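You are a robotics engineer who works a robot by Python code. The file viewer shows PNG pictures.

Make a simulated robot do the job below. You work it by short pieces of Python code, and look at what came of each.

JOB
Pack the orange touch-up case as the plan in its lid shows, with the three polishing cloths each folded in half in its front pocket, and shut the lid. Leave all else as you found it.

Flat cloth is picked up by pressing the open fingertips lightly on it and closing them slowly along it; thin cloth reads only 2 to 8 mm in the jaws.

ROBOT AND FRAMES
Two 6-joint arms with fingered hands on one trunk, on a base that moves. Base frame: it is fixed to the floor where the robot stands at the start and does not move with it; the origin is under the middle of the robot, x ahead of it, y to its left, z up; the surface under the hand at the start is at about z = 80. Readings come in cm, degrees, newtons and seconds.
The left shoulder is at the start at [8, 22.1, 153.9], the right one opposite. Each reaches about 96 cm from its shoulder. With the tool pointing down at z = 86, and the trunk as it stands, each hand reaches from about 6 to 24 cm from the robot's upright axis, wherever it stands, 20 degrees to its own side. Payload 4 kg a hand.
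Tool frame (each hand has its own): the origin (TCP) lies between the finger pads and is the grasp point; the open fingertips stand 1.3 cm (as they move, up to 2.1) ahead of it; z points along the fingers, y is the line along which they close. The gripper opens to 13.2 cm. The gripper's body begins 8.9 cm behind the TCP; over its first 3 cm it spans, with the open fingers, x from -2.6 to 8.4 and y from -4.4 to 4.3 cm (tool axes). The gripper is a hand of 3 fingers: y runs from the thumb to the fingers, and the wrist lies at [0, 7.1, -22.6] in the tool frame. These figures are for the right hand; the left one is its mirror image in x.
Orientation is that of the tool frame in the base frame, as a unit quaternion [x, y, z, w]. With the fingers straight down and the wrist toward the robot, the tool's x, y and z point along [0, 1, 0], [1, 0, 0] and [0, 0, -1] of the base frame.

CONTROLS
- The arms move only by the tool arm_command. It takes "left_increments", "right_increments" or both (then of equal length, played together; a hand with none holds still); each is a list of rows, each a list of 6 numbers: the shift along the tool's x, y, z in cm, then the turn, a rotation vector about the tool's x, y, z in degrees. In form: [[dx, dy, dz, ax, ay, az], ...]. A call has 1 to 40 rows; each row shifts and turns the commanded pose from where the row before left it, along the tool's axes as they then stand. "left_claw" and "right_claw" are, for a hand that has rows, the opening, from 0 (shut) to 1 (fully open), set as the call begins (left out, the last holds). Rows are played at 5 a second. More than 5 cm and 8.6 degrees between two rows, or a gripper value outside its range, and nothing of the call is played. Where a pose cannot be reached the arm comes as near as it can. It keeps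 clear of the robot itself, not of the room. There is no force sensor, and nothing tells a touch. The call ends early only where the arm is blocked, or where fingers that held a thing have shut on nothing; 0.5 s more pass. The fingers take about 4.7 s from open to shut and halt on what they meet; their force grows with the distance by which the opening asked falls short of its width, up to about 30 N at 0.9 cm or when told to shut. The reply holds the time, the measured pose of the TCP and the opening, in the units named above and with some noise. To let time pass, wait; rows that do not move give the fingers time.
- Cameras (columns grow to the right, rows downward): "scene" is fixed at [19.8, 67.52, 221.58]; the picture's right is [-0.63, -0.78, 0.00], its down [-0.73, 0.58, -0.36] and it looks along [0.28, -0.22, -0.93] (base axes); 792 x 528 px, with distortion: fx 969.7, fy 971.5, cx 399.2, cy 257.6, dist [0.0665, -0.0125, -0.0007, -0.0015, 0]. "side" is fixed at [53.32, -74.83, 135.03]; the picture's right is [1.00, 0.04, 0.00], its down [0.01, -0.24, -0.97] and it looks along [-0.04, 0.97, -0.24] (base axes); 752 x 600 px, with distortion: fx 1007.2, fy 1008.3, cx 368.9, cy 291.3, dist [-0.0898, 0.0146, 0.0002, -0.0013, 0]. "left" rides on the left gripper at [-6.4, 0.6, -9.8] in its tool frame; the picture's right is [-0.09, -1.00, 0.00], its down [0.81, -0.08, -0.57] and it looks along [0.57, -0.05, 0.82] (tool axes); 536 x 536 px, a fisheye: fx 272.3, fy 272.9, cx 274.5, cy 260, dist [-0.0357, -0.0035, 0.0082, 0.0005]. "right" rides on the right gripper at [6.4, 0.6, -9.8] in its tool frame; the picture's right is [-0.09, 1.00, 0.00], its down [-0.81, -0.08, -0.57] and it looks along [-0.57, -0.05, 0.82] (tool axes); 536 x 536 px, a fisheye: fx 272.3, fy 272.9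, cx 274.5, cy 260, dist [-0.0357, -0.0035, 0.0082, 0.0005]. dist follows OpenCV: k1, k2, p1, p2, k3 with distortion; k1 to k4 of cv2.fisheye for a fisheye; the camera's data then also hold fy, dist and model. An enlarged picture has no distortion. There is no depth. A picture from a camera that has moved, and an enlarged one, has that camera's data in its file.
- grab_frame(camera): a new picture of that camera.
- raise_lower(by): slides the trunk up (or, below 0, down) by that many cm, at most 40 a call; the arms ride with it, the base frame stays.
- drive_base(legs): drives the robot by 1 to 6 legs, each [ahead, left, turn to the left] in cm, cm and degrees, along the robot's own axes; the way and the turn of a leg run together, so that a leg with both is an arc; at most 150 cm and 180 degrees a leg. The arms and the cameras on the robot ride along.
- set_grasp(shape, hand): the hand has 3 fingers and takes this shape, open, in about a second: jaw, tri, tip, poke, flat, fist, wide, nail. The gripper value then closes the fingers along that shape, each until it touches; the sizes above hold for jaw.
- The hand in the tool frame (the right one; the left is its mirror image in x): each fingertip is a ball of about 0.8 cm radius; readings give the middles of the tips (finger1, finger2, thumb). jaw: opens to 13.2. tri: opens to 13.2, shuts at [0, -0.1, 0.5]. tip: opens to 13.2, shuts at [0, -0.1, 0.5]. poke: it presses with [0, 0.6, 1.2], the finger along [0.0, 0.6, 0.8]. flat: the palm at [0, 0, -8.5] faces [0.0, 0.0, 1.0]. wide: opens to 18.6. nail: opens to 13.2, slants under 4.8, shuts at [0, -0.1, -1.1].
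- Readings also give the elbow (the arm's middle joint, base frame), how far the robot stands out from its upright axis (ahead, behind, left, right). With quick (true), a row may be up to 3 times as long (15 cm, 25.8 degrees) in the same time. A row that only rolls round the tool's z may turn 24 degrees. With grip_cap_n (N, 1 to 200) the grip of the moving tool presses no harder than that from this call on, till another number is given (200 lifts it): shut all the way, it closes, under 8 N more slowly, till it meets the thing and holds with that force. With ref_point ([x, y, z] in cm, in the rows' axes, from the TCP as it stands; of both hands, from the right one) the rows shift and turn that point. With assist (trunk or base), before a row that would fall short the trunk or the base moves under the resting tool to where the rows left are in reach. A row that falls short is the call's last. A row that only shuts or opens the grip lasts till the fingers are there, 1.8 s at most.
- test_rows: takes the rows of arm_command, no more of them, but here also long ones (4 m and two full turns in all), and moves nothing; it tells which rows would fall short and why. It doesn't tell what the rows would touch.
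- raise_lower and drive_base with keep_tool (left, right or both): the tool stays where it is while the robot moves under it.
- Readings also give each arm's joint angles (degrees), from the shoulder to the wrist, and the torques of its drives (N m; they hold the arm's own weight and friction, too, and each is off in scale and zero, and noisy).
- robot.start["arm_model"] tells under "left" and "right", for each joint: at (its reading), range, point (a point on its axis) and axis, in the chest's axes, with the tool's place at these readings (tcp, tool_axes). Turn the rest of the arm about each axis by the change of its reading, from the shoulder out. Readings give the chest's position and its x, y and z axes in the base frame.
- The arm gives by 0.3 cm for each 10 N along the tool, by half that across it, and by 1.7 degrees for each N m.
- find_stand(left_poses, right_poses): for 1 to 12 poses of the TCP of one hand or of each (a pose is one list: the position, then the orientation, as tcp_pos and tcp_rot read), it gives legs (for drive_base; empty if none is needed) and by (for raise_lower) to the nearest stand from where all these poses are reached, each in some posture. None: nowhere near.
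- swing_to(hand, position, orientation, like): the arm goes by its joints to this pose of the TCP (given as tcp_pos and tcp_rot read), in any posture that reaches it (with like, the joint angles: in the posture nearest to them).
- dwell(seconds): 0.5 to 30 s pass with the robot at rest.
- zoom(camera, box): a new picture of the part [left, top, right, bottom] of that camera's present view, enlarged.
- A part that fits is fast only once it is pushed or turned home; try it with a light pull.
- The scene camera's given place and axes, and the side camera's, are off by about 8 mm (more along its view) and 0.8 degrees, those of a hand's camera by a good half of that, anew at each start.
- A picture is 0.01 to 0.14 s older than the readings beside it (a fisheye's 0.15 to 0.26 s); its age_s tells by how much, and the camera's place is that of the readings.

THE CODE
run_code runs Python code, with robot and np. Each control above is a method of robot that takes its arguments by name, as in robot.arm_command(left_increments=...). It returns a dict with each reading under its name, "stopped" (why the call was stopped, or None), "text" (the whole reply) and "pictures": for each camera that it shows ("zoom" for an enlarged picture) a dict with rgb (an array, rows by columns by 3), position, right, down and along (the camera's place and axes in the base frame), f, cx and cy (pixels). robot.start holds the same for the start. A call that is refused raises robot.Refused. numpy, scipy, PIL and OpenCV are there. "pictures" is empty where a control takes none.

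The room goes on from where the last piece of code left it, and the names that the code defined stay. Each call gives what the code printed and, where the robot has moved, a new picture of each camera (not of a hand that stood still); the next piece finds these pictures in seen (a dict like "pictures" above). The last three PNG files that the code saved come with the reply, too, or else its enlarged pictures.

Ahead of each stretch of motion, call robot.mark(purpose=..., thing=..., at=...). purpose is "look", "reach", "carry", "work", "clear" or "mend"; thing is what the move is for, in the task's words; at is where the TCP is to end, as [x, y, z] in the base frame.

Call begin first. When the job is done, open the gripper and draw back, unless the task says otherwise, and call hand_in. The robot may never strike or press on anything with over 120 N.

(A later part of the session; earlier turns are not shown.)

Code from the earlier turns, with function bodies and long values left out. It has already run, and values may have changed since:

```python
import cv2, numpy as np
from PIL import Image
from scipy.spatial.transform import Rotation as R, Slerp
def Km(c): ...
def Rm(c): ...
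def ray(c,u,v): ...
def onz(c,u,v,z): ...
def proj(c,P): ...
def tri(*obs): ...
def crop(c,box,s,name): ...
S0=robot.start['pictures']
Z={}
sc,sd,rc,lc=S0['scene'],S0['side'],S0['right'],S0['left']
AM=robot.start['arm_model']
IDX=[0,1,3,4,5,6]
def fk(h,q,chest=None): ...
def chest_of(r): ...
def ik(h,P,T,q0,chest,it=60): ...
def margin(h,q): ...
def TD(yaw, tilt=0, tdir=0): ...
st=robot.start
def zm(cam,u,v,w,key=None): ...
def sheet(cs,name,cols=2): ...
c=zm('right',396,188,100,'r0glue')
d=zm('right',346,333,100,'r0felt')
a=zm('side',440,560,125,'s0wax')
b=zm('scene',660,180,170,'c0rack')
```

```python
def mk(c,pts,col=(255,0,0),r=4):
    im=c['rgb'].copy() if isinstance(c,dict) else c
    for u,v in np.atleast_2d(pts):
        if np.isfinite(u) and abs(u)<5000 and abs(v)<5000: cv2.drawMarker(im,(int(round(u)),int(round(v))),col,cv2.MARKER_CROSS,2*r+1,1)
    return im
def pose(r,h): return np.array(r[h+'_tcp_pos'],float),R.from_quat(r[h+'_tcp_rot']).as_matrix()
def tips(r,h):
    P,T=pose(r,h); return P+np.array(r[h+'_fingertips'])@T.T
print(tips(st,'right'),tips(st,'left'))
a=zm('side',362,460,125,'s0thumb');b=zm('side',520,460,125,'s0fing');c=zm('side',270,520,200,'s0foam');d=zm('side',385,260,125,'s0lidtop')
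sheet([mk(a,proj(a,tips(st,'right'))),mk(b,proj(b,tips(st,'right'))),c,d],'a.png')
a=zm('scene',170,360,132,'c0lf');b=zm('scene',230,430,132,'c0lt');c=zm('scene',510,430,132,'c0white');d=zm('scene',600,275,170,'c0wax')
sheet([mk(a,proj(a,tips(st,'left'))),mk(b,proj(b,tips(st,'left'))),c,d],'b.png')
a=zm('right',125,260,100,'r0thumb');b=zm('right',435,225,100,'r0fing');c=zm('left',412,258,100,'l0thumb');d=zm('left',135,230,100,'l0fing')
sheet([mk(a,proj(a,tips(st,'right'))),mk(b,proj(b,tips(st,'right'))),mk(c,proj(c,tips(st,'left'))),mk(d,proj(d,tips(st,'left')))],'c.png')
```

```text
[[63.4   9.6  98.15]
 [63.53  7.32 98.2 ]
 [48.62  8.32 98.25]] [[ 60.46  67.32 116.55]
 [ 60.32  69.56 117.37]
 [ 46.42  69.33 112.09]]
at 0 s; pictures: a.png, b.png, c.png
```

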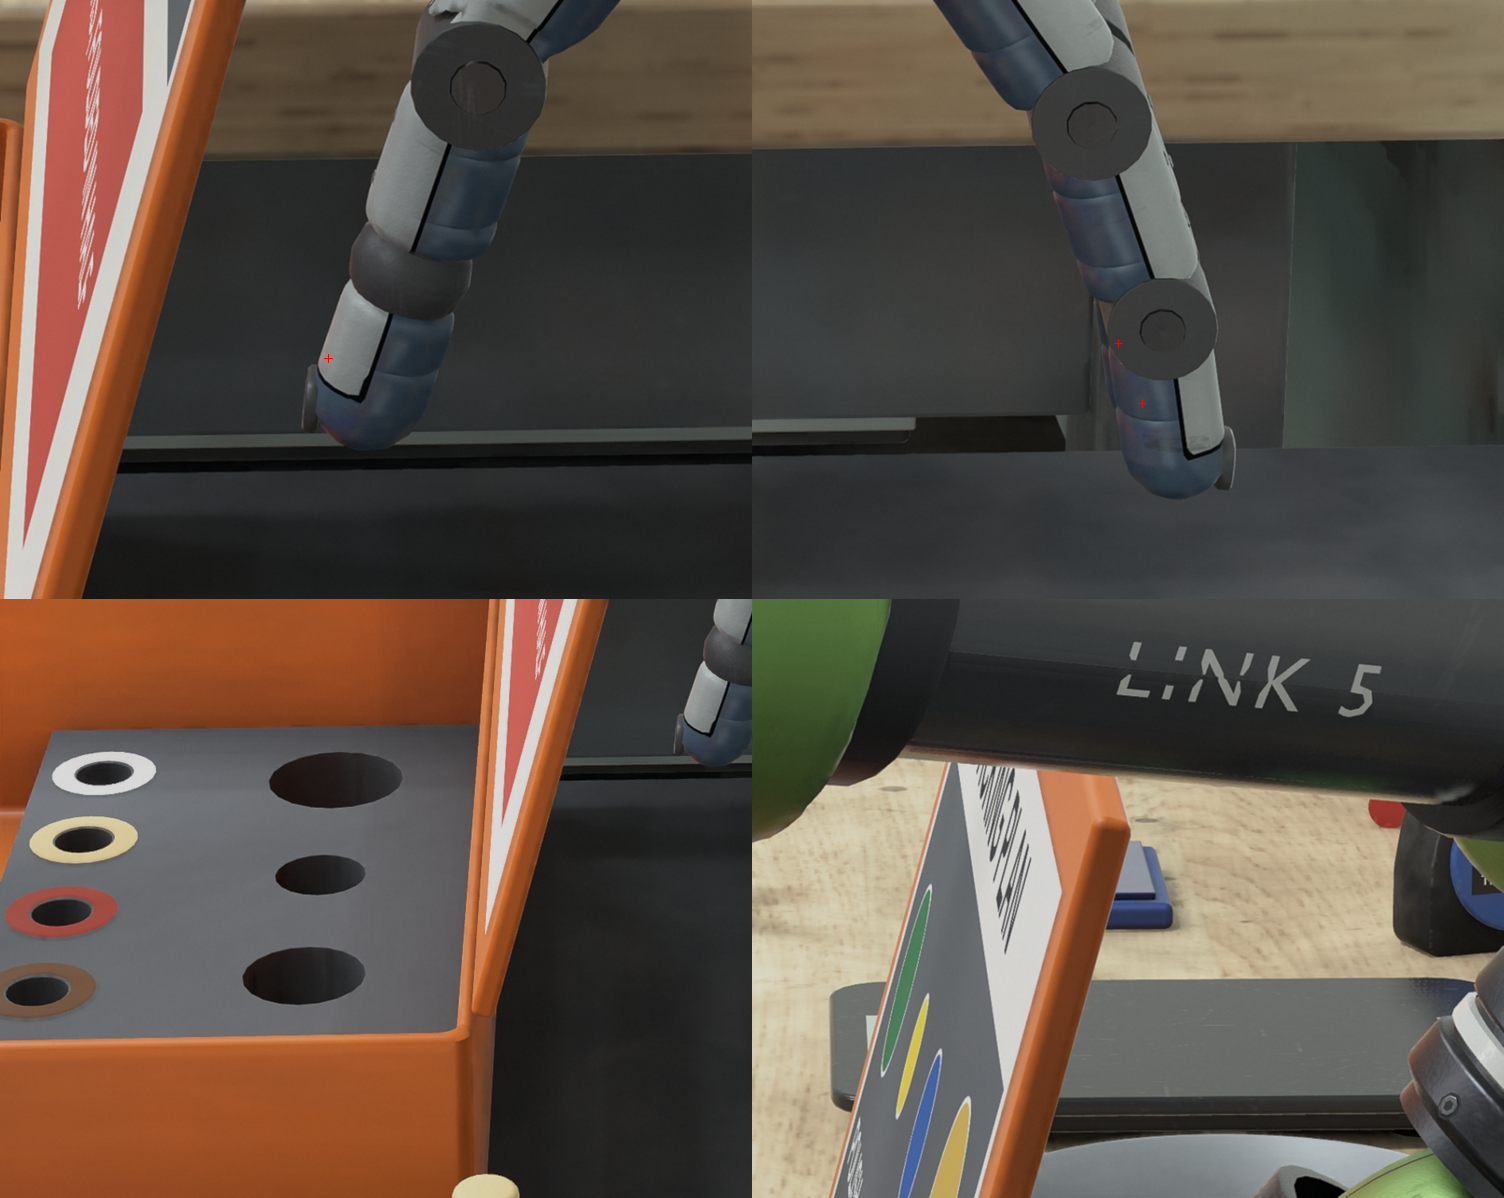

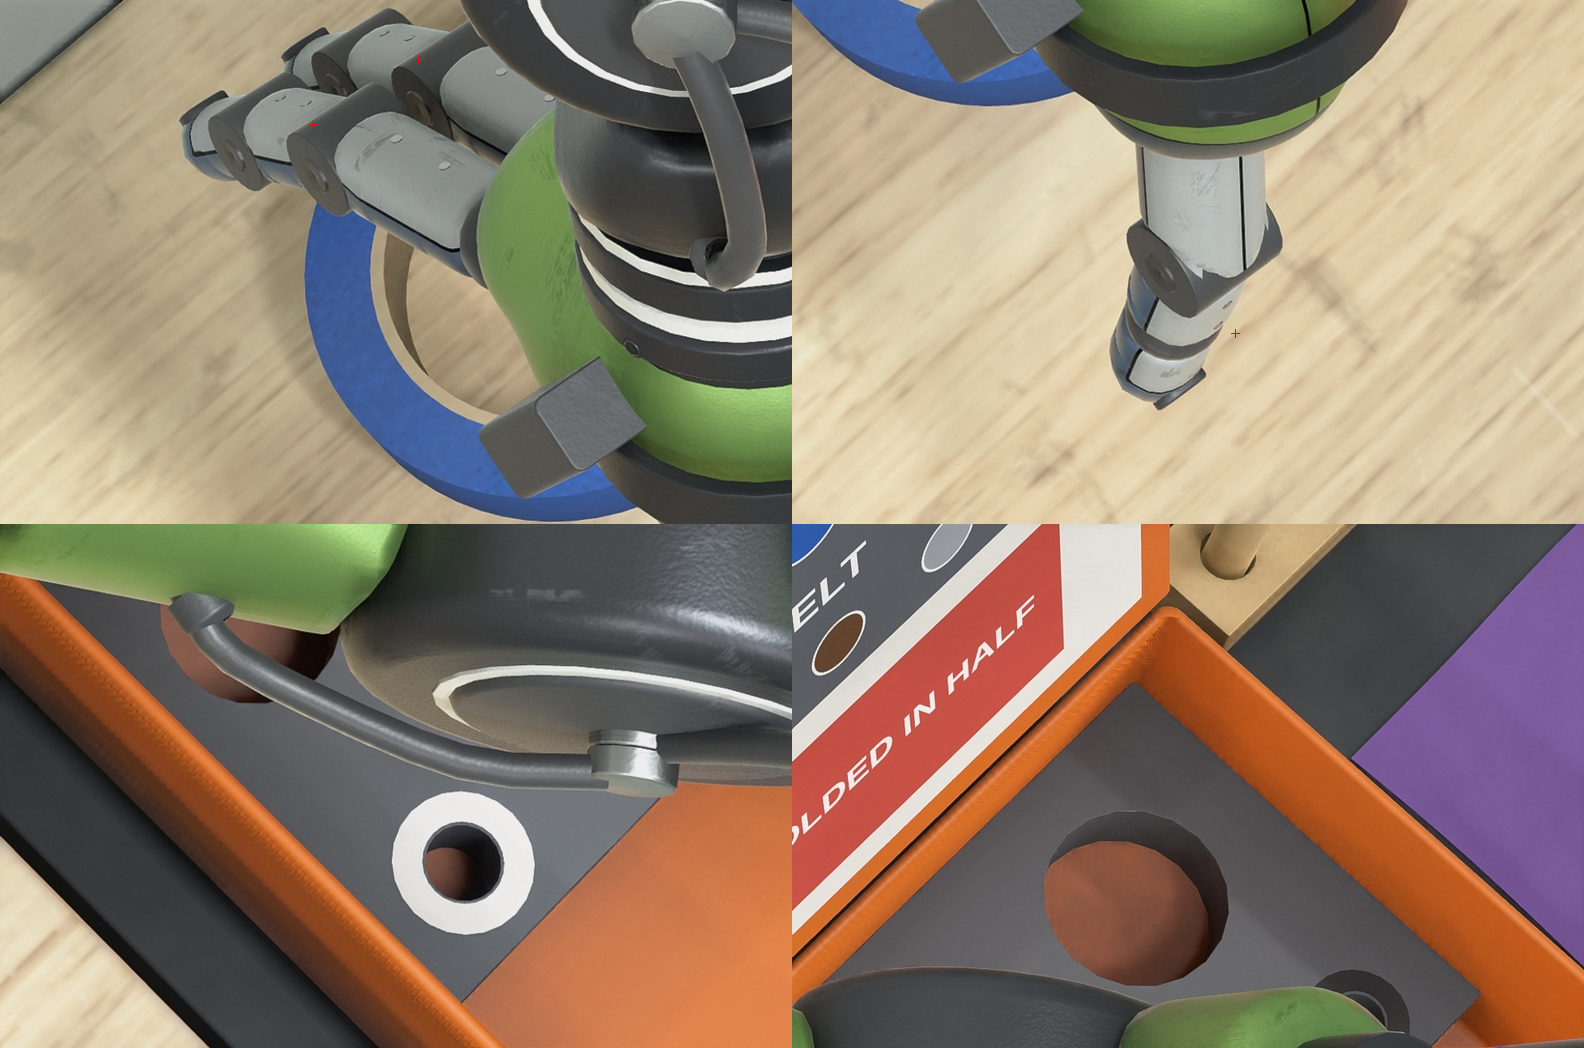

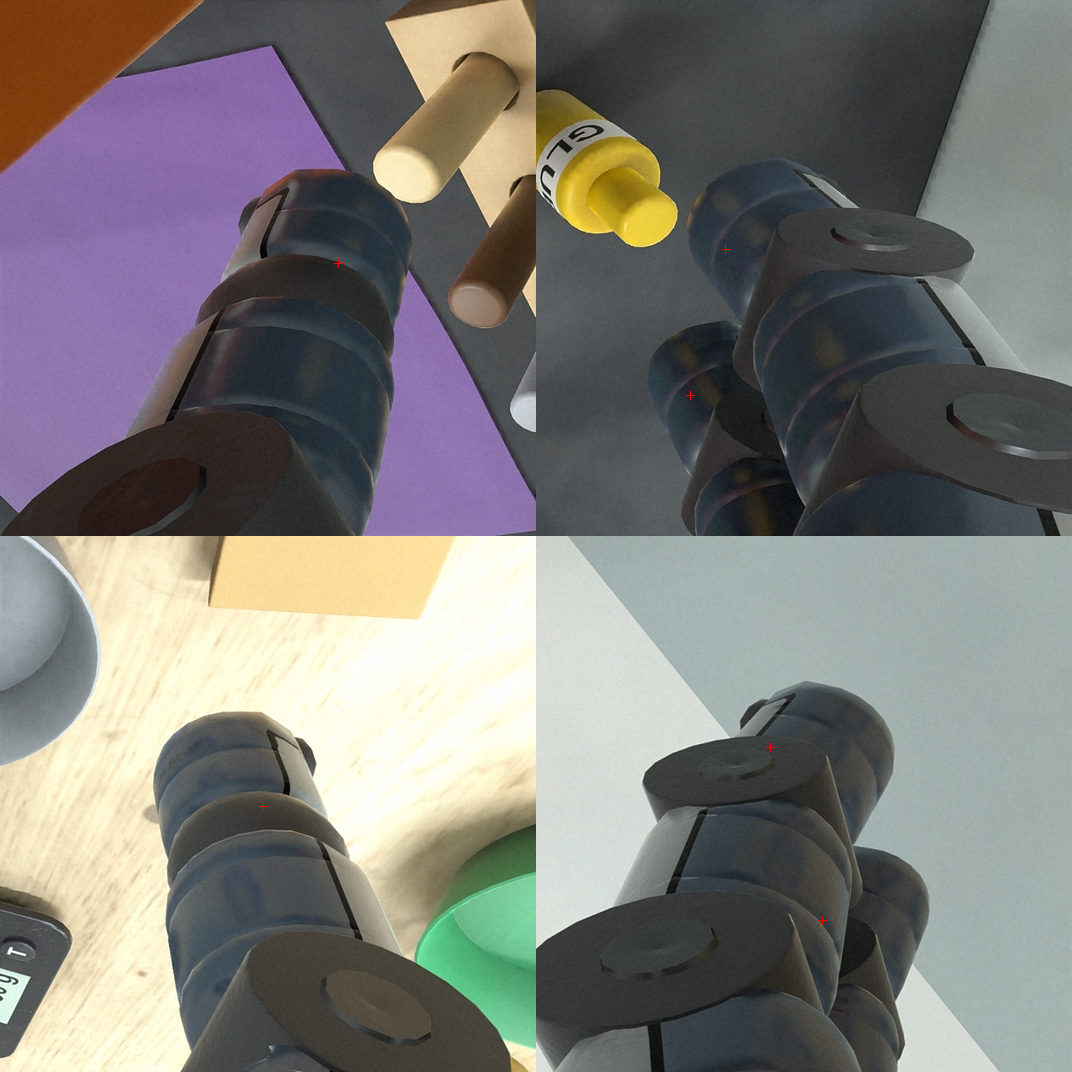

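```python
from scipy.optimize import least_squares
for k in S0: S0[k]['cam']=k
OBS=[]  # (picture, u, v, name or fixed point, sigma px)
def ob(c,name,u,v,s=2.0):
    if isinstance(c,str): c=Z[c]
    OBS.append((c,u,v,name,s))
CAMS=['scene','side','right','left']
COR={k:np.zeros(6) for k in CAMS}
def cc(c,cor=None):
    x=(cor or COR)[c['cam']]; M=R.from_matrix(Rm(c)).as_matrix(); N=M@R.from_rotvec(np.radians(x[3:])).as_matrix()
    d=dict(c); d['position']=np.array(c['position'])+M@x[:3]; d['right'],d['down'],d['along']=N.T; return d
PTS={}; SAMEZ=[]; ZPRI={}
def ba(verbose=True):
    names=sorted({o[3] for o in OBS if isinstance(o[3],str)})
    pre=[]
    for c,u,v,n,s in OBS:
        o,d=ray(c,u,v); M=R.from_matrix(Rm(c)).as_matrix(); dl=np.linalg.solve(Rm(c),d); dl/=np.linalg.norm(dl)
        pre.append((CAMS.index(c['cam']),o,M,dl,s/c['f']*(dl[2]**2 if 'dist' not in c else 1)))
    x0=[]
    for n in names:
        if n not in PTS:
            L=[(cc(c),u,v) for c,u,v,m,s in OBS if isinstance(m,str) and m==n]
            PTS[n]=tri(*L)[0] if len({tuple(np.round(l[0]['position'])) for l in L})>1 else onz(*L[0],84)
        x0+=list(PTS[n])
    x0=np.r_[np.concatenate([COR[k] for k in CAMS]),x0]
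    ci=np.array([p[0] for p in pre]);O=np.array([p[1] for p in pre]);MM=np.array([p[2] for p in pre]);D=np.array([p[3] for p in pre]);SG=np.array([p[4] for p in pre])
    pi=np.array([names.index(o[3]) if isinstance(o[3],str) else -1 for o in OBS]); FX=np.array([np.zeros(3) if isinstance(o[3],str) else o[3] for o in OBS],float)
    sig=np.array([[.6,.6,1.2,.6,.6,.6]]*2+[[.35,.35,.5,.35,.35,.35]]*2)
    def res(x,raw=False):
        C=x[:24].reshape(4,6); Pn=x[24:].reshape(-1,3)
        P=np.where(pi[:,None]>=0,Pn[pi],FX)
        q=np.einsum('nij,ni->nj',MM,P-O)-C[ci,:3]
        q=np.einsum('nij,ni->nj',R.from_rotvec(np.radians(C[:,3:])).as_matrix()[ci],q)
        dist=np.linalg.norm(q,axis=1); e=np.cross(q,D)
        if raw: return np.linalg.norm(e,axis=1)
        s=np.sqrt((SG*dist)**2+np.where(ci>=2,0.05**2+(0.002*dist)**2,0.01**2)+np.where(pi<0,0.07**2,0))
        ex=[]
        for g in SAMEZ:
            zz=np.array([Pn[names.index(n),2] for n in g if n in names])
            if len(zz)>1: ex+=list((zz-zz.mean())/0.03)
        for n,(z,s_) in ZPRI.items():
            if n in names: ex.append((Pn[names.index(n),2]-z)/s_)
        return np.r_[(e/s[:,None]).ravel(),(C/sig).ravel(),ex,(x[24:]-x0[24:])/50]
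    s=least_squares(res,x0,loss='soft_l1',f_scale=2)
    for i,k in enumerate(CAMS): COR[k]=s.x[6*i:6*i+6]
    for i,n in enumerate(names): PTS[n]=s.x[24+3*i:27+3*i]
    e=res(s.x,True)
    if verbose:
        for k in CAMS: print(k,COR[k])
        for i,n in enumerate(names):
            if verbose is True or any(n.startswith(v) for v in verbose): print(n,PTS[n],e[pi==i])
        print('fixed',e[pi<0])
tr,tl=tips(st,'right'),tips(st,'left')
ob('s0thumb',tr[2],371,394,4);ob('s0fing',tr[1],422,447,4)
ob('c0lf',tl[1],222,142,6);ob('c0lt',tl[2],363,362,6)
ob('r0thumb',tr[2],328,247,6);ob('r0fing',tr[0],232,235,6);ob('r0fing',tr[1],175,383,6)
ob('l0thumb',tl[2],233,252,6);ob('l0fing',tl[0],280,222,6);ob('l0fing',tl[1],331,373,6)
for n,p in dict(s_tan=(194,405),s_brown=(275,327),s_grey=(356,250),s_white=(434,174),s_black=(512,98),s_red=(589,23),rack_ff=(539,23),wh_a=(692,84),pur_a=(720,248)).items(): ob('c0rack',n,*p)
for n,p in dict(s_tan=(212,267),s_brown=(278,383),s_grey=(333,480),pur_b=(92,150)).items(): ob('r0rack1',n,*p)
for n,p in dict(s_white=(255,256),s_black=(305,345),s_red=(347,423),pur_a=(213,282),red_a=(263,353)).items(): ob('r0rack2',n,*p)
ob('r0wax','wax',271,303,3);ob('s0wax','wax',371,437,3)
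ob('c0white','h_white',463,339);ob('s0foam','h_white',104,174)
ob('c0white','foam_lf',462,477,3);ob('s0foam','foam_lf',53,132,3)
ob('c0wax','rim_rb',377,88,4);ob('s0foam','rim_rb',464,432,4)
ob(sc,'red_a',748,158,1)
ob('s0foam','s_tan',486,585,4)
SAMEZ.append(['s_tan','s_brown','s_grey','s_white','s_black','s_red']);SAMEZ.append(['wh_a','pur_a','pur_b','red_a']);SAMEZ.append(['h_white','foam_lf'])
ZPRI['pur_a']=(80.1,0.7)
ba()
```

```text
scene [-0.01 -0.22  0.32 -0.03  0.84  0.37]
side [-0.27 -0.25 -0.26  0.2  -0.28 -0.49]
right [-0.08  0.12  0.38 -0.11 -0.18  0.07]
left [-0.07  0.13 -0.77 -0.05 -0.05  0.17]
foam_lf [24.64 39.42 83.49] [0.05 0.28]
h_white [26.99 37.16 83.46] [0.03 0.1 ]
pur_a [ 37.73 -18.06  80.27] [0.01 0.06]
pur_b [35.97  4.68 80.27] [0.]
rack_ff [ 47.06 -16.81  84.58] [0.]
red_a [ 38.33 -22.68  80.27] [0.08 0.14]
rim_rb [42.25  9.79 89.24] [0.04 0.03]
s_black [ 44.91 -11.8   88.32] [0.01 0.04]
s_brown [43.89  0.15 88.32] [0.   0.01]
s_grey [44.22 -3.85 88.32] [0.01 0.04]
s_red [ 45.26 -15.8   88.32] [0.02 0.05]
s_tan [43.53  4.11 88.32] [0.03 0.03 0.05]
s_white [44.56 -7.8  88.32] [0.   0.01]
wax [56.18 15.45 84.76] [0.03 0.01]
wh_a [ 42.8  -21.93  80.27] [0.]
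fixed [0.09 0.05 0.07 0.16 0.07 0.15 0.06 0.07 0.1  0.07]
at 0 s; pictures: none, as the robot has not moved
```

```python
def oz(k,u,v,z): return onz(cc(Z[k] if isinstance(k,str) else k),u,v,z)
def circ(k,pts,z):
    P=np.array([oz(k,u,v,z)[:2] for u,v in pts]); A=np.c_[2*P,np.ones(len(P))]; s=np.linalg.lstsq(A,(P**2).sum(1),rcond=None)[0]
    return s[:2],2*np.sqrt(s[2]+s[:2]@s[:2])
zf=83.47
print('wax hole',circ('c0wax',[(252,375),(436,375),(344,287),(344,462)],zf))
print('white hole',circ('c0white',[(423,339),(504,339),(463,298),(463,380)],zf))
print('polish hole',circ('s0foam',[(269,183),(402,179),(336,153),(336,209)],zf))
print('glue hole',circ('s0foam',[(275,277),(365,274),(320,256),(320,296)],zf))
print('felt hole',circ('s0foam',[(242,378),(365,375),(304,348),(304,405)],zf))
for n,p in dict(white=(104,174),tan=(84,241),red=(62,313),brown=(37,392)).items(): print(n,oz('s0foam',*p,zf))
print('black',oz('c0wax',562,500,zf))
print('wax',circ('r0wax',[(144,303),(398,303),(271,144),(271,463)],84.6))
print('foam corners',oz('c0wax',341,158,zf),oz('c0wax',689,471,zf),oz('s0foam',477,125,zf))
for z in (87,87.5,88,88.5): print(z,'polish cap',circ('r0pol',[(214,393),(333,393),(273,341),(273,445)],z),'glue cap',circ('r0glue',[(255,364),(321,360),(287,329),(287,395)],z),'felt top',circ('r0felt',[(198,320),(318,316),(258,277),(258,357)],z))
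print('polish base',circ('r0pol',[(155,190),(248,114),(340,170),(190,135)],80.1),'glue base',circ('r0glue',[(118,268),(170,213),(135,230),(200,225)],80.1),'felt base',circ('r0felt',[(163,155),(215,113),(260,135),(178,128)],80.1))
Z['b']['cam']='side'
for n,p in dict(rim_lf=(157,207),rim_lb=(688,199),rim_r=(2,496)).items(): print(n,oz('b',*p,89.2))
print('floor lf',oz('b',168,352,80.4))
print('rim scene',oz(sc,741,398,89.2),oz(sc,646,526,89.2),oz(sc,438,397,89.2),oz(sc,570,526,89.2))
print('lid',tri((cc(sc),596,99),(cc(sd),383,241)))
```

```text
wax hole (array([36.61, 14.98]), np.float64(5.962593725117977))
white hole (array([27.  , 37.17]), np.float64(1.934845440187536))
polish hole (array([34.68, 36.9 ]), np.float64(4.345687128297131))
glue hole (array([35.27, 29.97]), np.float64(2.7740697400285366))
felt hole (array([35.83, 23.46]), np.float64(3.5563364687777548))
white [27.   36.92 83.47]
tan [27.44 31.93 83.47]
red [27.86 27.   83.47]
brown [28.27 22.03 83.47]
black [29.1  12.49 83.47]
wax (array([56.12, 15.19]), np.float64(5.772949160416579))
foam corners [42.12  9.91 83.47] [27.21  8.64 83.47] [38.8  41.62 83.47]
87 polish cap (array([57.23,  0.53]), np.float64(2.227776271196091)) glue cap (array([68.23,  4.71]), np.float64(1.584083619840539)) felt top (array([ 63.92, -16.48]), np.float64(3.6772865579293645))
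87.5 polish cap (array([57.22,  0.86]), np.float64(2.1752347930728155)) glue cap (array([67.95,  4.94]), np.float64(1.5467234522437698)) felt top (array([ 63.75, -15.75]), np.float64(3.590558786496064))
88 polish cap (array([57.2 ,  1.19]), np.float64(2.122693314942268)) glue cap (array([67.67,  5.17]), np.float64(1.5093632846446354)) felt top (array([ 63.57, -15.02]), np.float64(3.503831015067147))
88.5 polish cap (array([57.18,  1.52]), np.float64(2.0701518368144383)) glue cap (array([67.39,  5.4 ]), np.float64(1.472003117042956)) felt top (array([ 63.39, -14.29]), np.float64(3.4171032436338975))
polish base (array([57.17,  1.03]), np.float64(4.2444077816649655)) glue base (array([67.74,  5.07]), np.float64(2.4540985298071885)) felt base (array([ 64.04, -16.81]), np.float64(3.2963702098990177))
rim_lf [10.54 38.78 89.2 ]
rim_lb [39.43 41.88 89.2 ]
rim_r [15.07  7.13 89.2 ]
floor lf [10.45 39.19 80.4 ]
rim scene [12.25 10.82 89.2 ] [ 8.36 32.98 89.2 ] [38.68 43.13 89.2 ] [14.64 40.73 89.2 ]
lid (array([ 50.24,  10.5 , 119.16]), [0.08, 0.08])
at 0 s; pictures: none, as the robot has not moved
```

```python
def CH(bx=0,by=0,z=153.9,hd=0): return (np.array([bx+0.48,by+0.3,z]),R.from_euler('z',hd,degrees=True).as_matrix())
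def wrap(a): return (a+180)%360-180
def iks(h,P,T,ch):
    out=[]
    sg=1 if h=='right' else -1
    for j5 in (-120,-40,40,120):
        q,e=ik(h,np.array(P,float),T,[-30*sg,55,0,60,j5,-60,0],ch,100)
        if e>0.05: continue
        q=wrap(q)
        if q[3]<0: continue
        for qq in (q,np.r_[q[:4],wrap(q[4]+180),-q[5],wrap(q[6]+180)]):
            if not any(np.abs(qq-o).max()<2 for o in out): out.append(qq)
        break
    return sorted(out,key=lambda q:q[5])
for name,P,zs in [('waxpick',(56.1,15.3,84.3),(153.9,140)),('waxplace',(36.6,15,84.8),(153.9,140)),('polishplace',(34.7,36.9,86),(140,)),('stickpick',(44.5,-8,87),(140,)),('stickplace',(27,37,87),(140,))]:
  for z in zs:
    print(name,z)
    for yaw in range(-180,180,45):
        s=iks('right',P,TD(yaw),CH(z=z))
        print('  ',yaw,[ (np.round(q[IDX]).astype(int).tolist(),int(margin('right',q))) for q in s], fk('right',s[0],CH(z=z))[2][3] if s else '')
```

```text
waxpick 153.9
   -180 [] 
   -135 [([-37, 36, 26, 13, -24, 162], 10), ([-37, 36, 26, -167, 24, -18], -2)] [ 28.19  -6.91 125.91]
   -90 [] 
   -45 [] 
   0 [] 
   45 [] 
   90 [] 
   135 [] 
waxpick 140
   -180 [([-42, 28, 65, -29, -64, -132], 40), ([-42, 28, 65, 151, 64, 48], 12)] [ 23.64  -7.85 108.79]
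   -135 [([-37, 25, 69, 6, -55, 170], 1), ([-37, 25, 69, -174, 55, -10], -9)] [ 23.6  -10.37 107.74]
   -90 [([-32, 31, 60, 35, -71, 117], 43), ([-32, 31, 60, -145, 71, -63], 19)] [ 27.09 -10.06 109.8 ]
   -45 [([-31, 44, 37, 39, -92, 74], 23), ([-31, 44, 37, -141, 92, -106], 22)] [ 32.75  -6.99 115.91]
   0 [] 
   45 [] 
   90 [] 
   135 [([-45, 39, 46, -40, -86, -87], 28), ([-45, 39, 46, 140, 86, 93], 24)] [ 27.    -3.41 113.34]
waxplace 153.9
   -180 [([-60, 9, 69, -39, -63, -107], 47), ([-60, 9, 69, 141, 63, 73], 22)] [ 13.06 -13.45 117.56]
   -135 [([-54, 4, 76, -8, -41, -167], 5), ([-54, 4, 76, 172, 41, 13], -7)] [ 12.02 -16.68 116.81]
   -90 [([-46, 7, 73, 33, -54, 122], 49), ([-46, 7, 73, -147, 54, -58], 17)] [ 13.86 -15.97 117.16]
   -45 [([-44, 16, 61, 41, -81, 80], 34), ([-44, 16, 61, -139, 81, -100], 24)] [ 18.16 -12.4  118.91]
   0 [([-46, 27, 44, 28, -100, 44], 15), ([-46, 27, 44, -152, 100, -136], 12)] [ 22.16  -7.39 122.21]
   45 [([-51, 34, 31, 4, -105, 6], 10), ([-51, 34, 31, -176, 105, -174], -11)] [ 23.24  -3.02 125.18]
   90 [([-57, 30, 38, -21, -103, -31], 12), ([-57, 30, 38, 159, 103, 149], 4)] [ 20.07  -3.48 123.41]
   135 [([-61, 19, 55, -38, -88, -68], 26), ([-61, 19, 55, 142, 88, 112], 22)] [ 15.94  -7.98 119.85]
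waxplace 140
   -180 [([-60, 7, 95, -34, -82, -122], 33), ([-60, 7, 95, 146, 82, 58], 18)] [ 12.41 -14.58 103.32]
   -135 [([-54, 3, 101, -6, -65, -171], 1), ([-54, 3, 101, 174, 65, 9], -9)] [ 11.43 -17.5  102.74]
   -90 [([-46, 5, 98, 27, -74, 136], 36), ([-46, 5, 98, -153, 74, -44], 11)] [ 13.07 -16.81 103.02]
   -45 [([-44, 13, 88, 41, -100, 96], 15), ([-44, 13, 88, -139, 100, -84], 15)] [ 16.82 -13.69 104.32]
   0 [([-46, 21, 77, 34, -123, 59], -8), ([-46, 21, 77, -146, 123, -121], -8)] [ 19.84  -9.81 106.38]
   45 [([-51, 25, 70, 6, -135, 9], -20), ([-51, 25, 70, -174, 135, -171], -20)] [ 20.15  -6.91 107.7 ]
   90 [([-57, 23, 74, -27, -129, -44], -13), ([-57, 23, 74, 153, 129, 136], -13)] [ 17.92  -6.83 106.99]
   135 [([-61, 16, 84, -40, -108, -85], 6), ([-61, 16, 84, 140, 108, 95], 6)] [ 14.85  -9.96 104.97]
polishplace 140
   -180 [([-72, 43, 42, -39, -75, -101], 35), ([-72, 43, 42, 141, 75, 79], 23)] [ 16.99   4.85 115.22]
   -135 [([-68, 33, 59, -18, -56, -152], 20), ([-68, 33, 59, 162, 56, 28], 1)] [ 16.92   0.02 110.8 ]
   -90 [([-63, 34, 58, 21, -57, 147], 24), ([-63, 34, 58, -159, 57, -33], 4)] [ 19.02  -0.72 110.97]
   -45 [([-60, 44, 40, 40, -76, 97], 37), ([-60, 44, 40, -140, 76, -83], 23)] [ 22.69   2.89 115.89]
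   0 [] 
   45 [] 
   90 [] 
   135 [] 
stickpick 140
   -180 [([-26, -8, 116, -17, -72, -155], 17), ([-26, -8, 116, 163, 72, 25], 0)] [  7.07 -22.51 102.31]
   -135 [([-16, -7, 116, 19, -73, 151], 20), ([-16, -7, 116, -161, 73, -29], 2)] [  7.16 -22.29 102.31]
   -90 [([-11, -1, 109, 39, -97, 110], 17), ([-11, -1, 109, -141, 97, -70], 17)] [ 11.42 -21.38 102.46]
   -45 [([-12, 7, 99, 40, -124, 75], -8), ([-12, 7, 99, -140, 124, -105], -8)] [ 16.43 -20.2  103.3 ]
   0 [([-18, 12, 93, 19, -142, 29], -27), ([-18, 12, 93, -161, 142, -151], -27)] [ 19.22 -18.43 104.2 ]
   45 [([-25, 12, 93, -21, -142, -33], -26), ([-25, 12, 93, 159, 142, 147], -26)] [ 18.62 -17.19 104.16]
   90 [([-30, 7, 100, -41, -122, -78], -7), ([-30, 7, 100, 139, 122, 102], -7)] [ 15.23 -17.89 103.24]
   135 [([-31, -1, 109, -39, -95, -112], 19), ([-31, -1, 109, 141, 95, 68], 19)] [ 10.7  -20.44 102.43]
stickplace 140
   -180 [([-79, 38, 53, -39, -84, -99], 28), ([-79, 38, 53, 141, 84, 81], 23)] [ 13.18   3.4  112.72]
   -135 [([-76, 29, 68, -21, -63, -146], 26), ([-76, 29, 68, 159, 63, 34], 5)] [ 13.42  -1.33 109.01]
   -90 [([-70, 28, 70, 15, -60, 157], 14), ([-70, 28, 70, -165, 60, -23], -1)] [ 15.24  -2.4  108.68]
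   -45 [([-66, 35, 57, 38, -79, 108], 36), ([-66, 35, 57, -142, 79, -72], 21)] [ 18.09   0.58 111.63]
   0 [([-66, 51, 28, 36, -97, 65], 18), ([-66, 51, 28, -144, 97, -115], 18)] [ 20.78   6.85 119.51]
   45 [] 
   90 [] 
   135 []
at 0 s; pictures: none, as the robot has not moved
```

```python
from scipy.interpolate import PchipInterpolator, CubicSpline
ST={'r':robot.start}
CMD={h:pose(robot.start,h) for h in ('left','right')}
CA=np.radians(5.0); CU=np.array([np.cos(CA),np.sin(CA),0]); CV=np.array([-np.sin(CA),np.cos(CA),0]); CO=np.array([13.35,7.2,0.])  # inner front-right corner
def case(u,v,z): return CO+CU*u+CV*v+np.array([0,0,z])
def tocase(P): d=np.array(P)-CO; return np.stack([d@CU,d@CV,d[...,2]],-1)
LIDA=[104.3]; HINGE=np.array([29.3,89.3])
def sdbox(p,lo,hi):
    q=np.maximum(np.array(lo)-p,p-np.array(hi)); return np.linalg.norm(np.maximum(q,0),axis=-1)+np.minimum(q.max(-1),0)
def sdcyl(p,c,r,z0,z1):
    q=np.stack([np.hypot(p[:,0]-c[0],p[:,1]-c[1])-r,np.maximum(z0-p[:,2],p[:,2]-z1)],1); return np.linalg.norm(np.maximum(q,0),axis=-1)+np.minimum(q.max(-1),0)
OBJ={'wax':((56.12,15.25),2.9,84.7),'polish':((57.2,1.03),2.1,87.8),'glue':((67.74,5.07),1.25,87.9),'felt':((64.0,-16.8),1.65,87.0)}
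for n in ('tan','brown','grey','white','black','red'): OBJ[n]=(tuple(PTS['s_'+n][:2]),0.75,88.3)
def sdfs(p):
    c=tocase(p); a=np.radians(LIDA[0]); du=c[:,0]-HINGE[0]; dz=c[:,2]-HINGE[1]
    l=np.stack([-du*np.cos(a)+dz*np.sin(a),c[:,1],du*np.sin(a)+dz*np.cos(a)],1)
    o={'lid':np.minimum(sdbox(l,[0,-0.4,-0.2],[30.5,32.2,0.8]),sdbox(l,[30,11.5,-0.2],[33,20.5,0.8]))}
    o['walls']=np.min([sdbox(c,[-.5,-.5,80],[0,32.2,89.3]),sdbox(c,[28.8,-.5,80],[29.4,32.2,89.3]),sdbox(c,[-.5,-.5,80],[29.4,0,89.3]),sdbox(c,[-.5,31.7,80],[29.4,32.2,89.3])],0)
    o['foam']=sdbox(c,[14,0,80],[29,31.7,83.5])
    o['table']=np.minimum(sdbox(p,[7,-50,70],[81,50,80]),sdbox(p,[5,47,70],[82,200,90]))
    o['wall']=81-p[:,0]
    for n,(xy,r,zt) in OBJ.items(): o[n]=sdcyl(p,xy,r,80,zt)
    return o
def spheres(h,q,ch,P,T,w,load=None):
    _,_,pts,axs=fk(h,q,ch); S=[]; sg=1 if h=='right' else -1
    for s in np.linspace(0,1,6): S.append((*(pts[1]+(pts[3]-pts[1])*s),5.5,'upper'))
    S.append((*pts[3],7,'elbow'))
    for s in np.linspace(0,1,7): S.append((*(pts[4]+(pts[5]-pts[4])*s),4.2,'fore'))
    S.append((*pts[5],5,'wrist'));S.append((*pts[6],4,'wrist'))
    L=[(0,y,z,2.8,'palm') for y in (-1.7,1.7) for z in (-11.3,-14)]+[(sg*x,0.6,-10.4,1.7,'cam') for x in (5,6.8)]+[(-sg*3.4,0,-11,1,'box')]
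    ty=w/2+0.85; tz=0.5+0.8*max(0,1-((ty-3.7)/3.5)**2)
    for x,s in ((1.2,1),(-1.2,1),(0,-1)):
        b=np.array([3.3,-9.1]);t=np.array([ty,tz])
        for f,o,r in ((0,0,1),(.25,.45,1),(.5,.9,1),(.65,.7,.9),(.8,.45,.85),(1,0,.85)):
            p=b+(t-b)*f; L.append((x,s*(p[0]+o),p[1],r,'finger'))
    if load: L+=[(*l,'load') for l in load]
    for x,y,z,r,n in L: S.append((*(P+T@np.array([x,y,z])),r,n))
    return np.array([s[:3] for s in S]),np.array([s[3] for s in S]),[s[4] for s in S]
def check(h,path,w,ch=None,q0=None,load=None,skip=(),show=3.0):
    ch=ch or chest_of(ST['r']); q=np.array(ST['r'][h+'_joint angles'] if q0 is None else q0,float); best={}; Q=[];em=0
    for i,(P,T) in enumerate(path):
        q,e=ik(h,P,T,q,ch); Q.append(q.copy()); em=max(em,e)
        p,r,n=spheres(h,q,ch,P,T,w,load)
        for k,d in sdfs(p).items():
            if k in skip: continue
            d=d-r; j=d.argmin()
            if k not in best or d[j]<best[k][0]: best[k]=(round(float(d[j]),1),n[j],i)
    Q=np.array(Q); m=[margin(h,q) for q in Q]
    print(h,len(path),'rows; ik err %.2f'%em,'margin %.0f at %d'%(min(m),np.argmin(m)),'max dq',np.abs(np.diff(Q,axis=0)).max().round(1) if len(Q)>1 else 0,'end q',Q[-1].round(0),{k:v for k,v in best.items() if v[0]<show})
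    return Q
def mkpath(start,wps,v=4.0,w=7.5,acc=3,n=None,vend=None):
    # smooth path through the waypoints (P,T), eased at both ends
    Ps=[start[0]]+[np.array(p[0],float) for p in wps]; Ts=[start[1]]+[p[1] for p in wps]
    qs=[R.from_matrix(T).as_quat() for T in Ts]
    for i in range(1,len(qs)):
        if qs[i]@qs[i-1]<0: qs[i]=-qs[i]
    d=[max(np.linalg.norm(Ps[i+1]-Ps[i])/v,np.degrees(R.from_matrix(Ts[i].T@Ts[i+1]).magnitude())/w,1e-3) for i in range(len(wps))]
    s=np.r_[0,np.cumsum(d)]; f=PchipInterpolator(s,np.c_[np.array(Ps),np.array(qs)])
    u=np.linspace(0,s[-1],600); X=f(u); RR=R.from_quat(X[:,3:])
    ds=np.maximum(np.linalg.norm(np.diff(X[:,:3],axis=0),axis=1)/v,np.degrees((RR[:-1].inv()*RR[1:]).magnitude())/w)+1e-9
    L=np.r_[0,np.cumsum(ds)]; a1=acc; a2=acc if vend is None else vend
    N=n or max(2,int(np.ceil(L[-1]+(a1+a2)/2-0.5)))
    k=np.arange(N)+0.5; sp=np.minimum(1,np.minimum(k/a1,(N-k)/a2)); c=np.cumsum(sp)/sp.sum()*L[-1]
    X=f(np.interp(c,L,u)); return [(x[:3],R.from_quat(x[3:]).as_matrix()) for x in X]
def rows_of(start,path):
    P,T=start; o=[]
    for p,t in path:
        o.append([float(x) for x in np.r_[T.T@(p-P),np.degrees(R.from_matrix(T.T@t).as_rotvec())]]); P,T=p,t
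    return o
def report(r,hs=('left','right')):
    for h in hs:
        P,T=pose(r,h)
        print(h,'tcp',P,'err',P-CMD[h][0],np.degrees(R.from_matrix(T@CMD[h][1].T).as_rotvec()),'w',r[h+'_width'],'q',r[h+'_joint angles'])
    print('t',r['t'],'stopped',r['stopped'],'chest',r['chest position'],'base',r['robot x, y, heading'])
def play(right=None,left=None,rw=None,lw=None,quiet=False,**kw):
    paths={h:p for h,p in (('right',right),('left',left)) if p is not None}; N=max(len(p) for p in paths.values())
    for h in paths: paths[h]=paths[h]+[paths[h][-1]]*(N-len(paths[h]))
    for i0 in range(0,N,40):
        a=dict(kw)
        for h,p in paths.items():
            a[h+'_increments']=rows_of(CMD[h],p[i0:i0+40]); o=rw if h=='right' else lw
            if o is not None: a[h+'_claw']=float(np.clip(o/13.2,0,1))
        r=robot.arm_command(**a); ST['r']=r
        for h,p in paths.items(): CMD[h]=p[i0:i0+40][-1]
        if r['stopped']: print('STOPPED',r['text']); break
    if not quiet: report(r,list(paths))
    return r
def test(right=None,left=None):
    a={}; N=max(len(p) for p in (right,left) if p is not None)
    for h,p in (('right',right),('left',left)):
        if p is not None: a[h+'_increments']=rows_of(CMD[h],p+[p[-1]]*(N-len(p)))[:40]
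    print(robot.test_rows(**a)['text'])
def hold(h,n): return [CMD[h]]*n
pr=mkpath(CMD['right'],[((56.5,11.5,100),TD(-25)),((56.12,15.25,102.5),TD(-45))],v=2,w=5)
pl=mkpath(CMD['left'],[((30,76,118),TD(-25,22,65)),((2,72,120),TD(-55,12,95))],v=4.5)
Q=check('right',pr,10);Ql=check('left',pl,13.2)
test(pr,pl)
for z in (150,146,142,139.9): check('right',[(np.array([56.12,15.25,102.5-153.9+z]),TD(-45))],8.5,ch=CH(z=z),q0=Q[-1])
check('right',[(np.array([56.12,15.25,85]),TD(-45))],8.5,ch=CH(z=139.9),q0=Q[-1]);
```

```text
right 12 rows; ik err 0.00 margin 1 at 0 max dq 5.7 end q [-31.  42.   0.  48.  39. -99.  80.] {'lid': (2.2, 'palm', 11)}
left 15 rows; ik err 0.01 margin 0 at 0 max dq 9.1 end q [  92.   15.    0.  122.  -21.  -89. -154.] {}
every row is in reach
left fingertips at the last pose, as now bent (base frame): [[5.1, 65.4, 118.2], [7.1, 66.8, 118.4], [-2.4, 78.0, 121.1]]
right fingertips at the last pose, as now bent (base frame): [[62.0, 10.7, 102.1], [60.3, 9.0, 102.1], [50.6, 20.4, 102.2]]
right 1 rows; ik err 0.00 margin 16 at 0 max dq 0 end q [-31.  42.   0.  48.  39. -99.  80.] {'lid': (1.7, 'fore', 0)}
right 1 rows; ik err 0.00 margin 16 at 0 max dq 0 end q [-31.  42.   0.  48.  39. -99.  80.] {'lid': (1.3, 'fore', 0)}
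right 1 rows; ik err 0.00 margin 16 at 0 max dq 0 end q [-31.  42.   0.  48.  39. -99.  80.] {'lid': (1.8, 'fore', 0)}
right 1 rows; ik err 0.00 margin 16 at 0 max dq 0 end q [-31.  42.   0.  48.  39. -99.  80.] {'lid': (1.9, 'fore', 0), 'wax': (2.6, 'finger', 0)}
right 1 rows; ik err 0.01 margin 22 at 0 max dq 0 end q [-31.  44.   0.  39.  39. -93.  75.] {'lid': (2.1, 'fore', 0), 'wax': (1.3, 'finger', 0)}
at 0 s; pictures: scene, side
```

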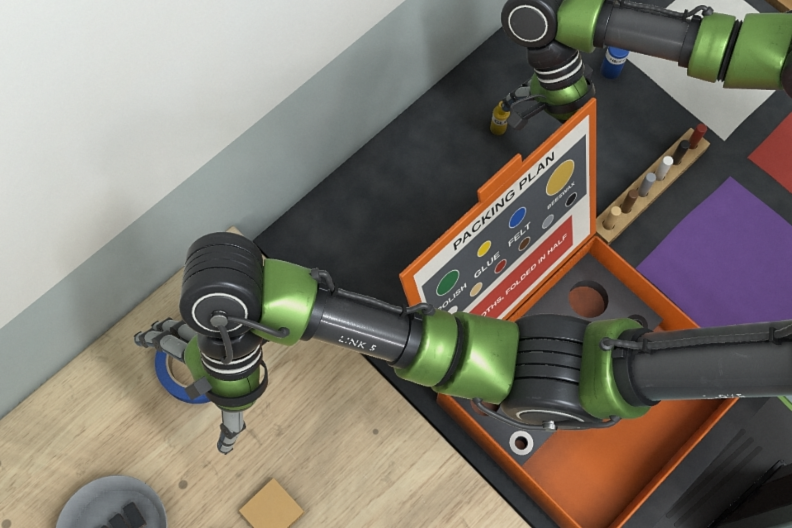

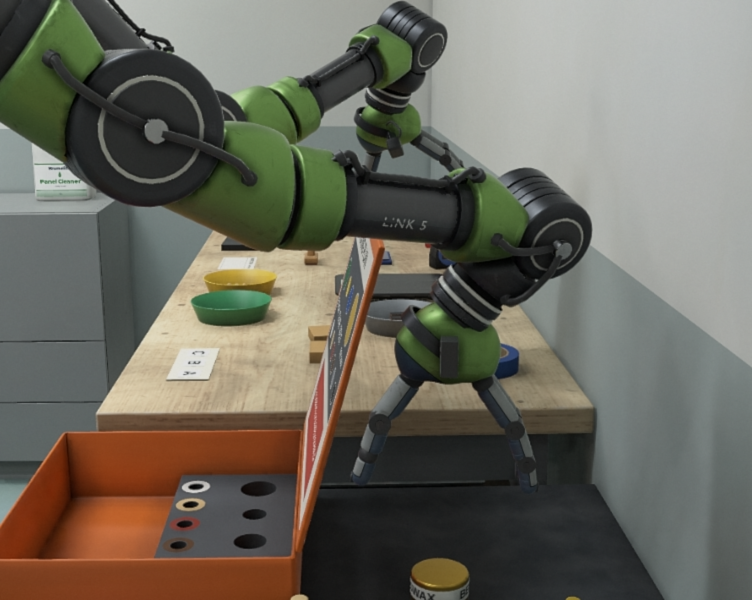

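```python
pl=mkpath(CMD['left'],[((31,81,118),TD(-25,22,65)),((1,84,119),TD(-55,12,95))],v=4.5)
pr=mkpath(CMD['right'],[((56.5,11.5,100),TD(-25)),((56.2,14.8,102.5),TD(-45))],n=len(pl),v=2,w=5)
check('left',pl,13.2);check('right',pr,10)
robot.mark(purpose='reach',thing='beeswax tin',at=[56.1,15.25,85])
r=play(pr,pl,rw=8.6)
S1={k:dict(v,cam=k) for k,v in r['pictures'].items()}
print(r['right_fingertips'])
a=zm('right',270,120,200,'r1a')
Image.fromarray(S1['right']['rgb']).save('a.png')
def trunk(by,**kw):
    r0=ST['r']; r=robot.raise_lower(by=by,**kw); ST['r']=r
    k=kw.get('keep_tool')
    for h in CMD:
        if k not in (h,'both'): CMD[h]=(CMD[h][0]+np.array([0,0,r['chest position'][2]-r0['chest position'][2]]),CMD[h][1])
    report(r); return r
```

```text
left 15 rows; ik err 0.01 margin 0 at 0 max dq 8.9 end q [  93.   29.    0.   96.  -21.  -79. -150.] {}
right 15 rows; ik err 0.01 margin 1 at 0 max dq 4.3 end q [ -31.   42.    0.   49.   39. -100.   80.] {'lid': (2.2, 'palm', 14)}
right tcp [ 56.03  14.63 102.69] err [-0.17 -0.17  0.19] [ 0.19 -0.17  0.03] w 8.57 q [-30.7, 40.1, 0.0, 52.4, 39.5, -100.8, 80.4]
left tcp [  0.91  83.93 119.11] err [-0.09 -0.07  0.11] [-0.06  0.16  0.14] w 13.19 q [93.1, 28.9, 0.0, 97.3, -20.6, -79.3, -150.8]
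t 4.3 stopped None chest [0.26, 0.36, 153.9] base [0.26, -0.09, -0.2]
[[1.17, 5.09, 0.51], [-1.18, 5.13, 0.48], [-0.03, -5.17, 0.4]]
Traceback (most recent call last):
  File "code11", line 10, in <module>
    Image.fromarray(S1['right']['rgb']).save('a.png')
                    ~~^^^^^^^^^
KeyError: 'right'
at 4 s; pictures: scene, right, left, side, 034_zoom.png
```

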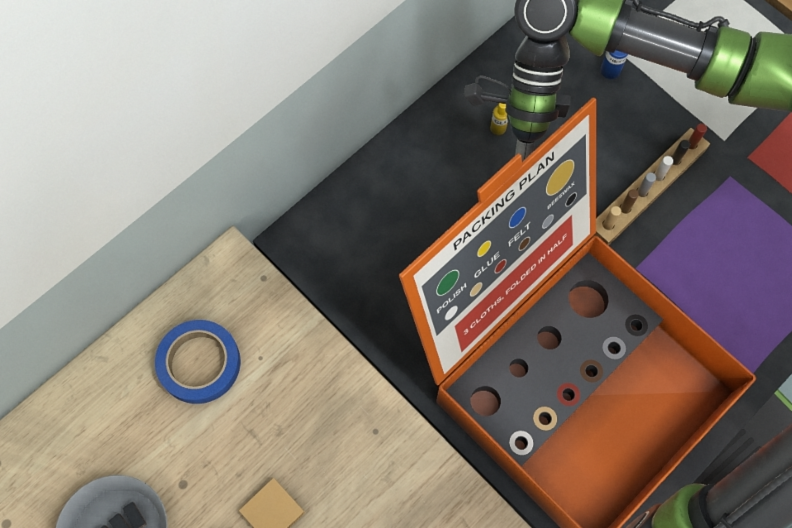

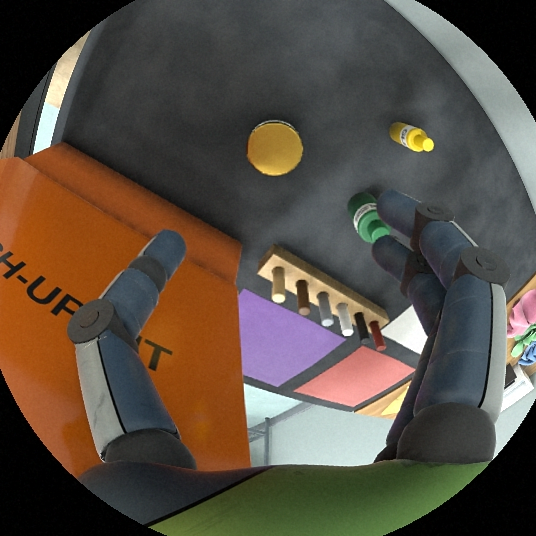

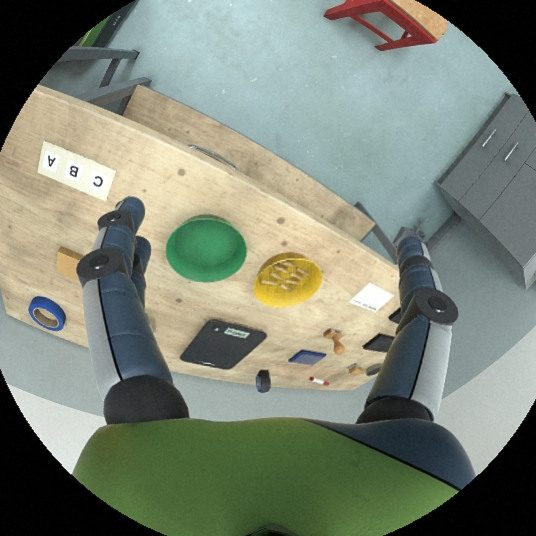

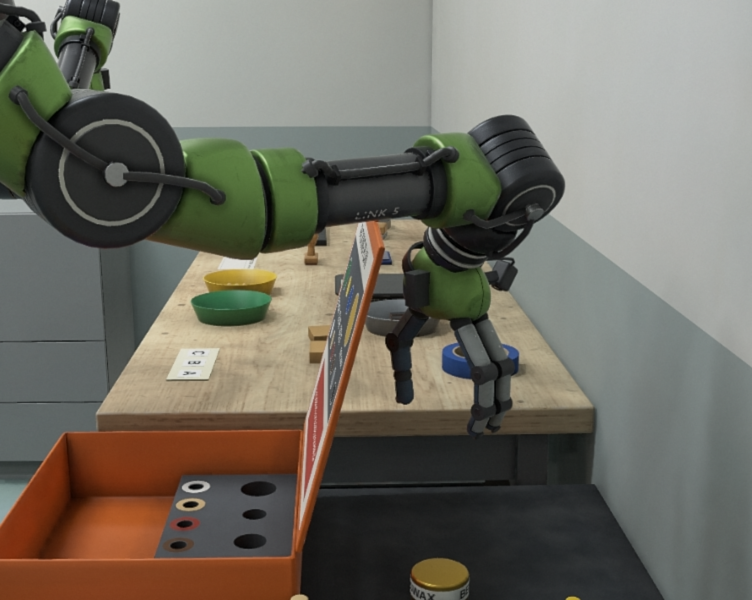

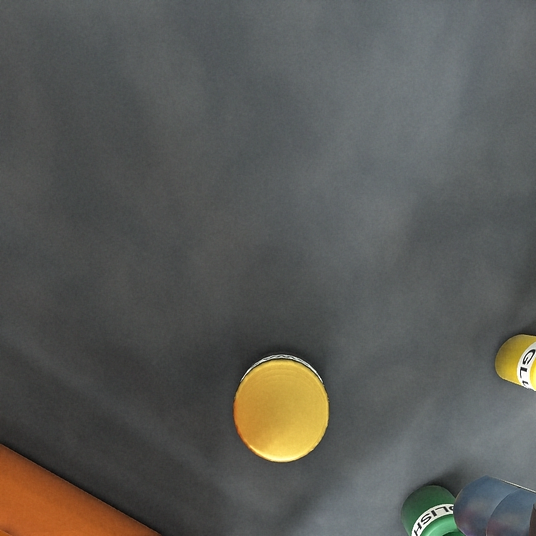

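```python
def trunk(by,**kw):
    r0=ST['r']; r=robot.raise_lower(by=by,**kw); ST['r']=r
    k=kw.get('keep_tool')
    for h in CMD:
        if k not in (h,'both'): CMD[h]=(CMD[h][0]+np.array([0,0,r['chest position'][2]-r0['chest position'][2]]),CMD[h][1])
    report(r); return r
def snap(): return {k:dict(v,cam=k) for k,v in seen.items() if k in CAMS}
S1=snap(); print(list(S1))
a=zm('scene',525,405,160,'c1a');b=zm('scene',592,330,170,'c1b');c=zm('scene',510,235,260,'c1plan');d=zm('scene',700,370,180,'c1front')
sheet([a,b,c,d],'a.png')
a=zm('right',274,148,90,'r1wax');b=zm('right',412,137,70,'r1glue');c=zm('right',325,305,150,'r1rack');d=zm('right',330,350,200,'r1cloth');e=zm('left',95,60,130,'l1legs');f=zm('scene',560,95,150,'c1bot')
sheet([a,b,c,d],'b.png');sheet([e,f],'c.png')
```

```text
['scene', 'right', 'left', 'side']
at 4 s; pictures: a.png, b.png, c.png
```

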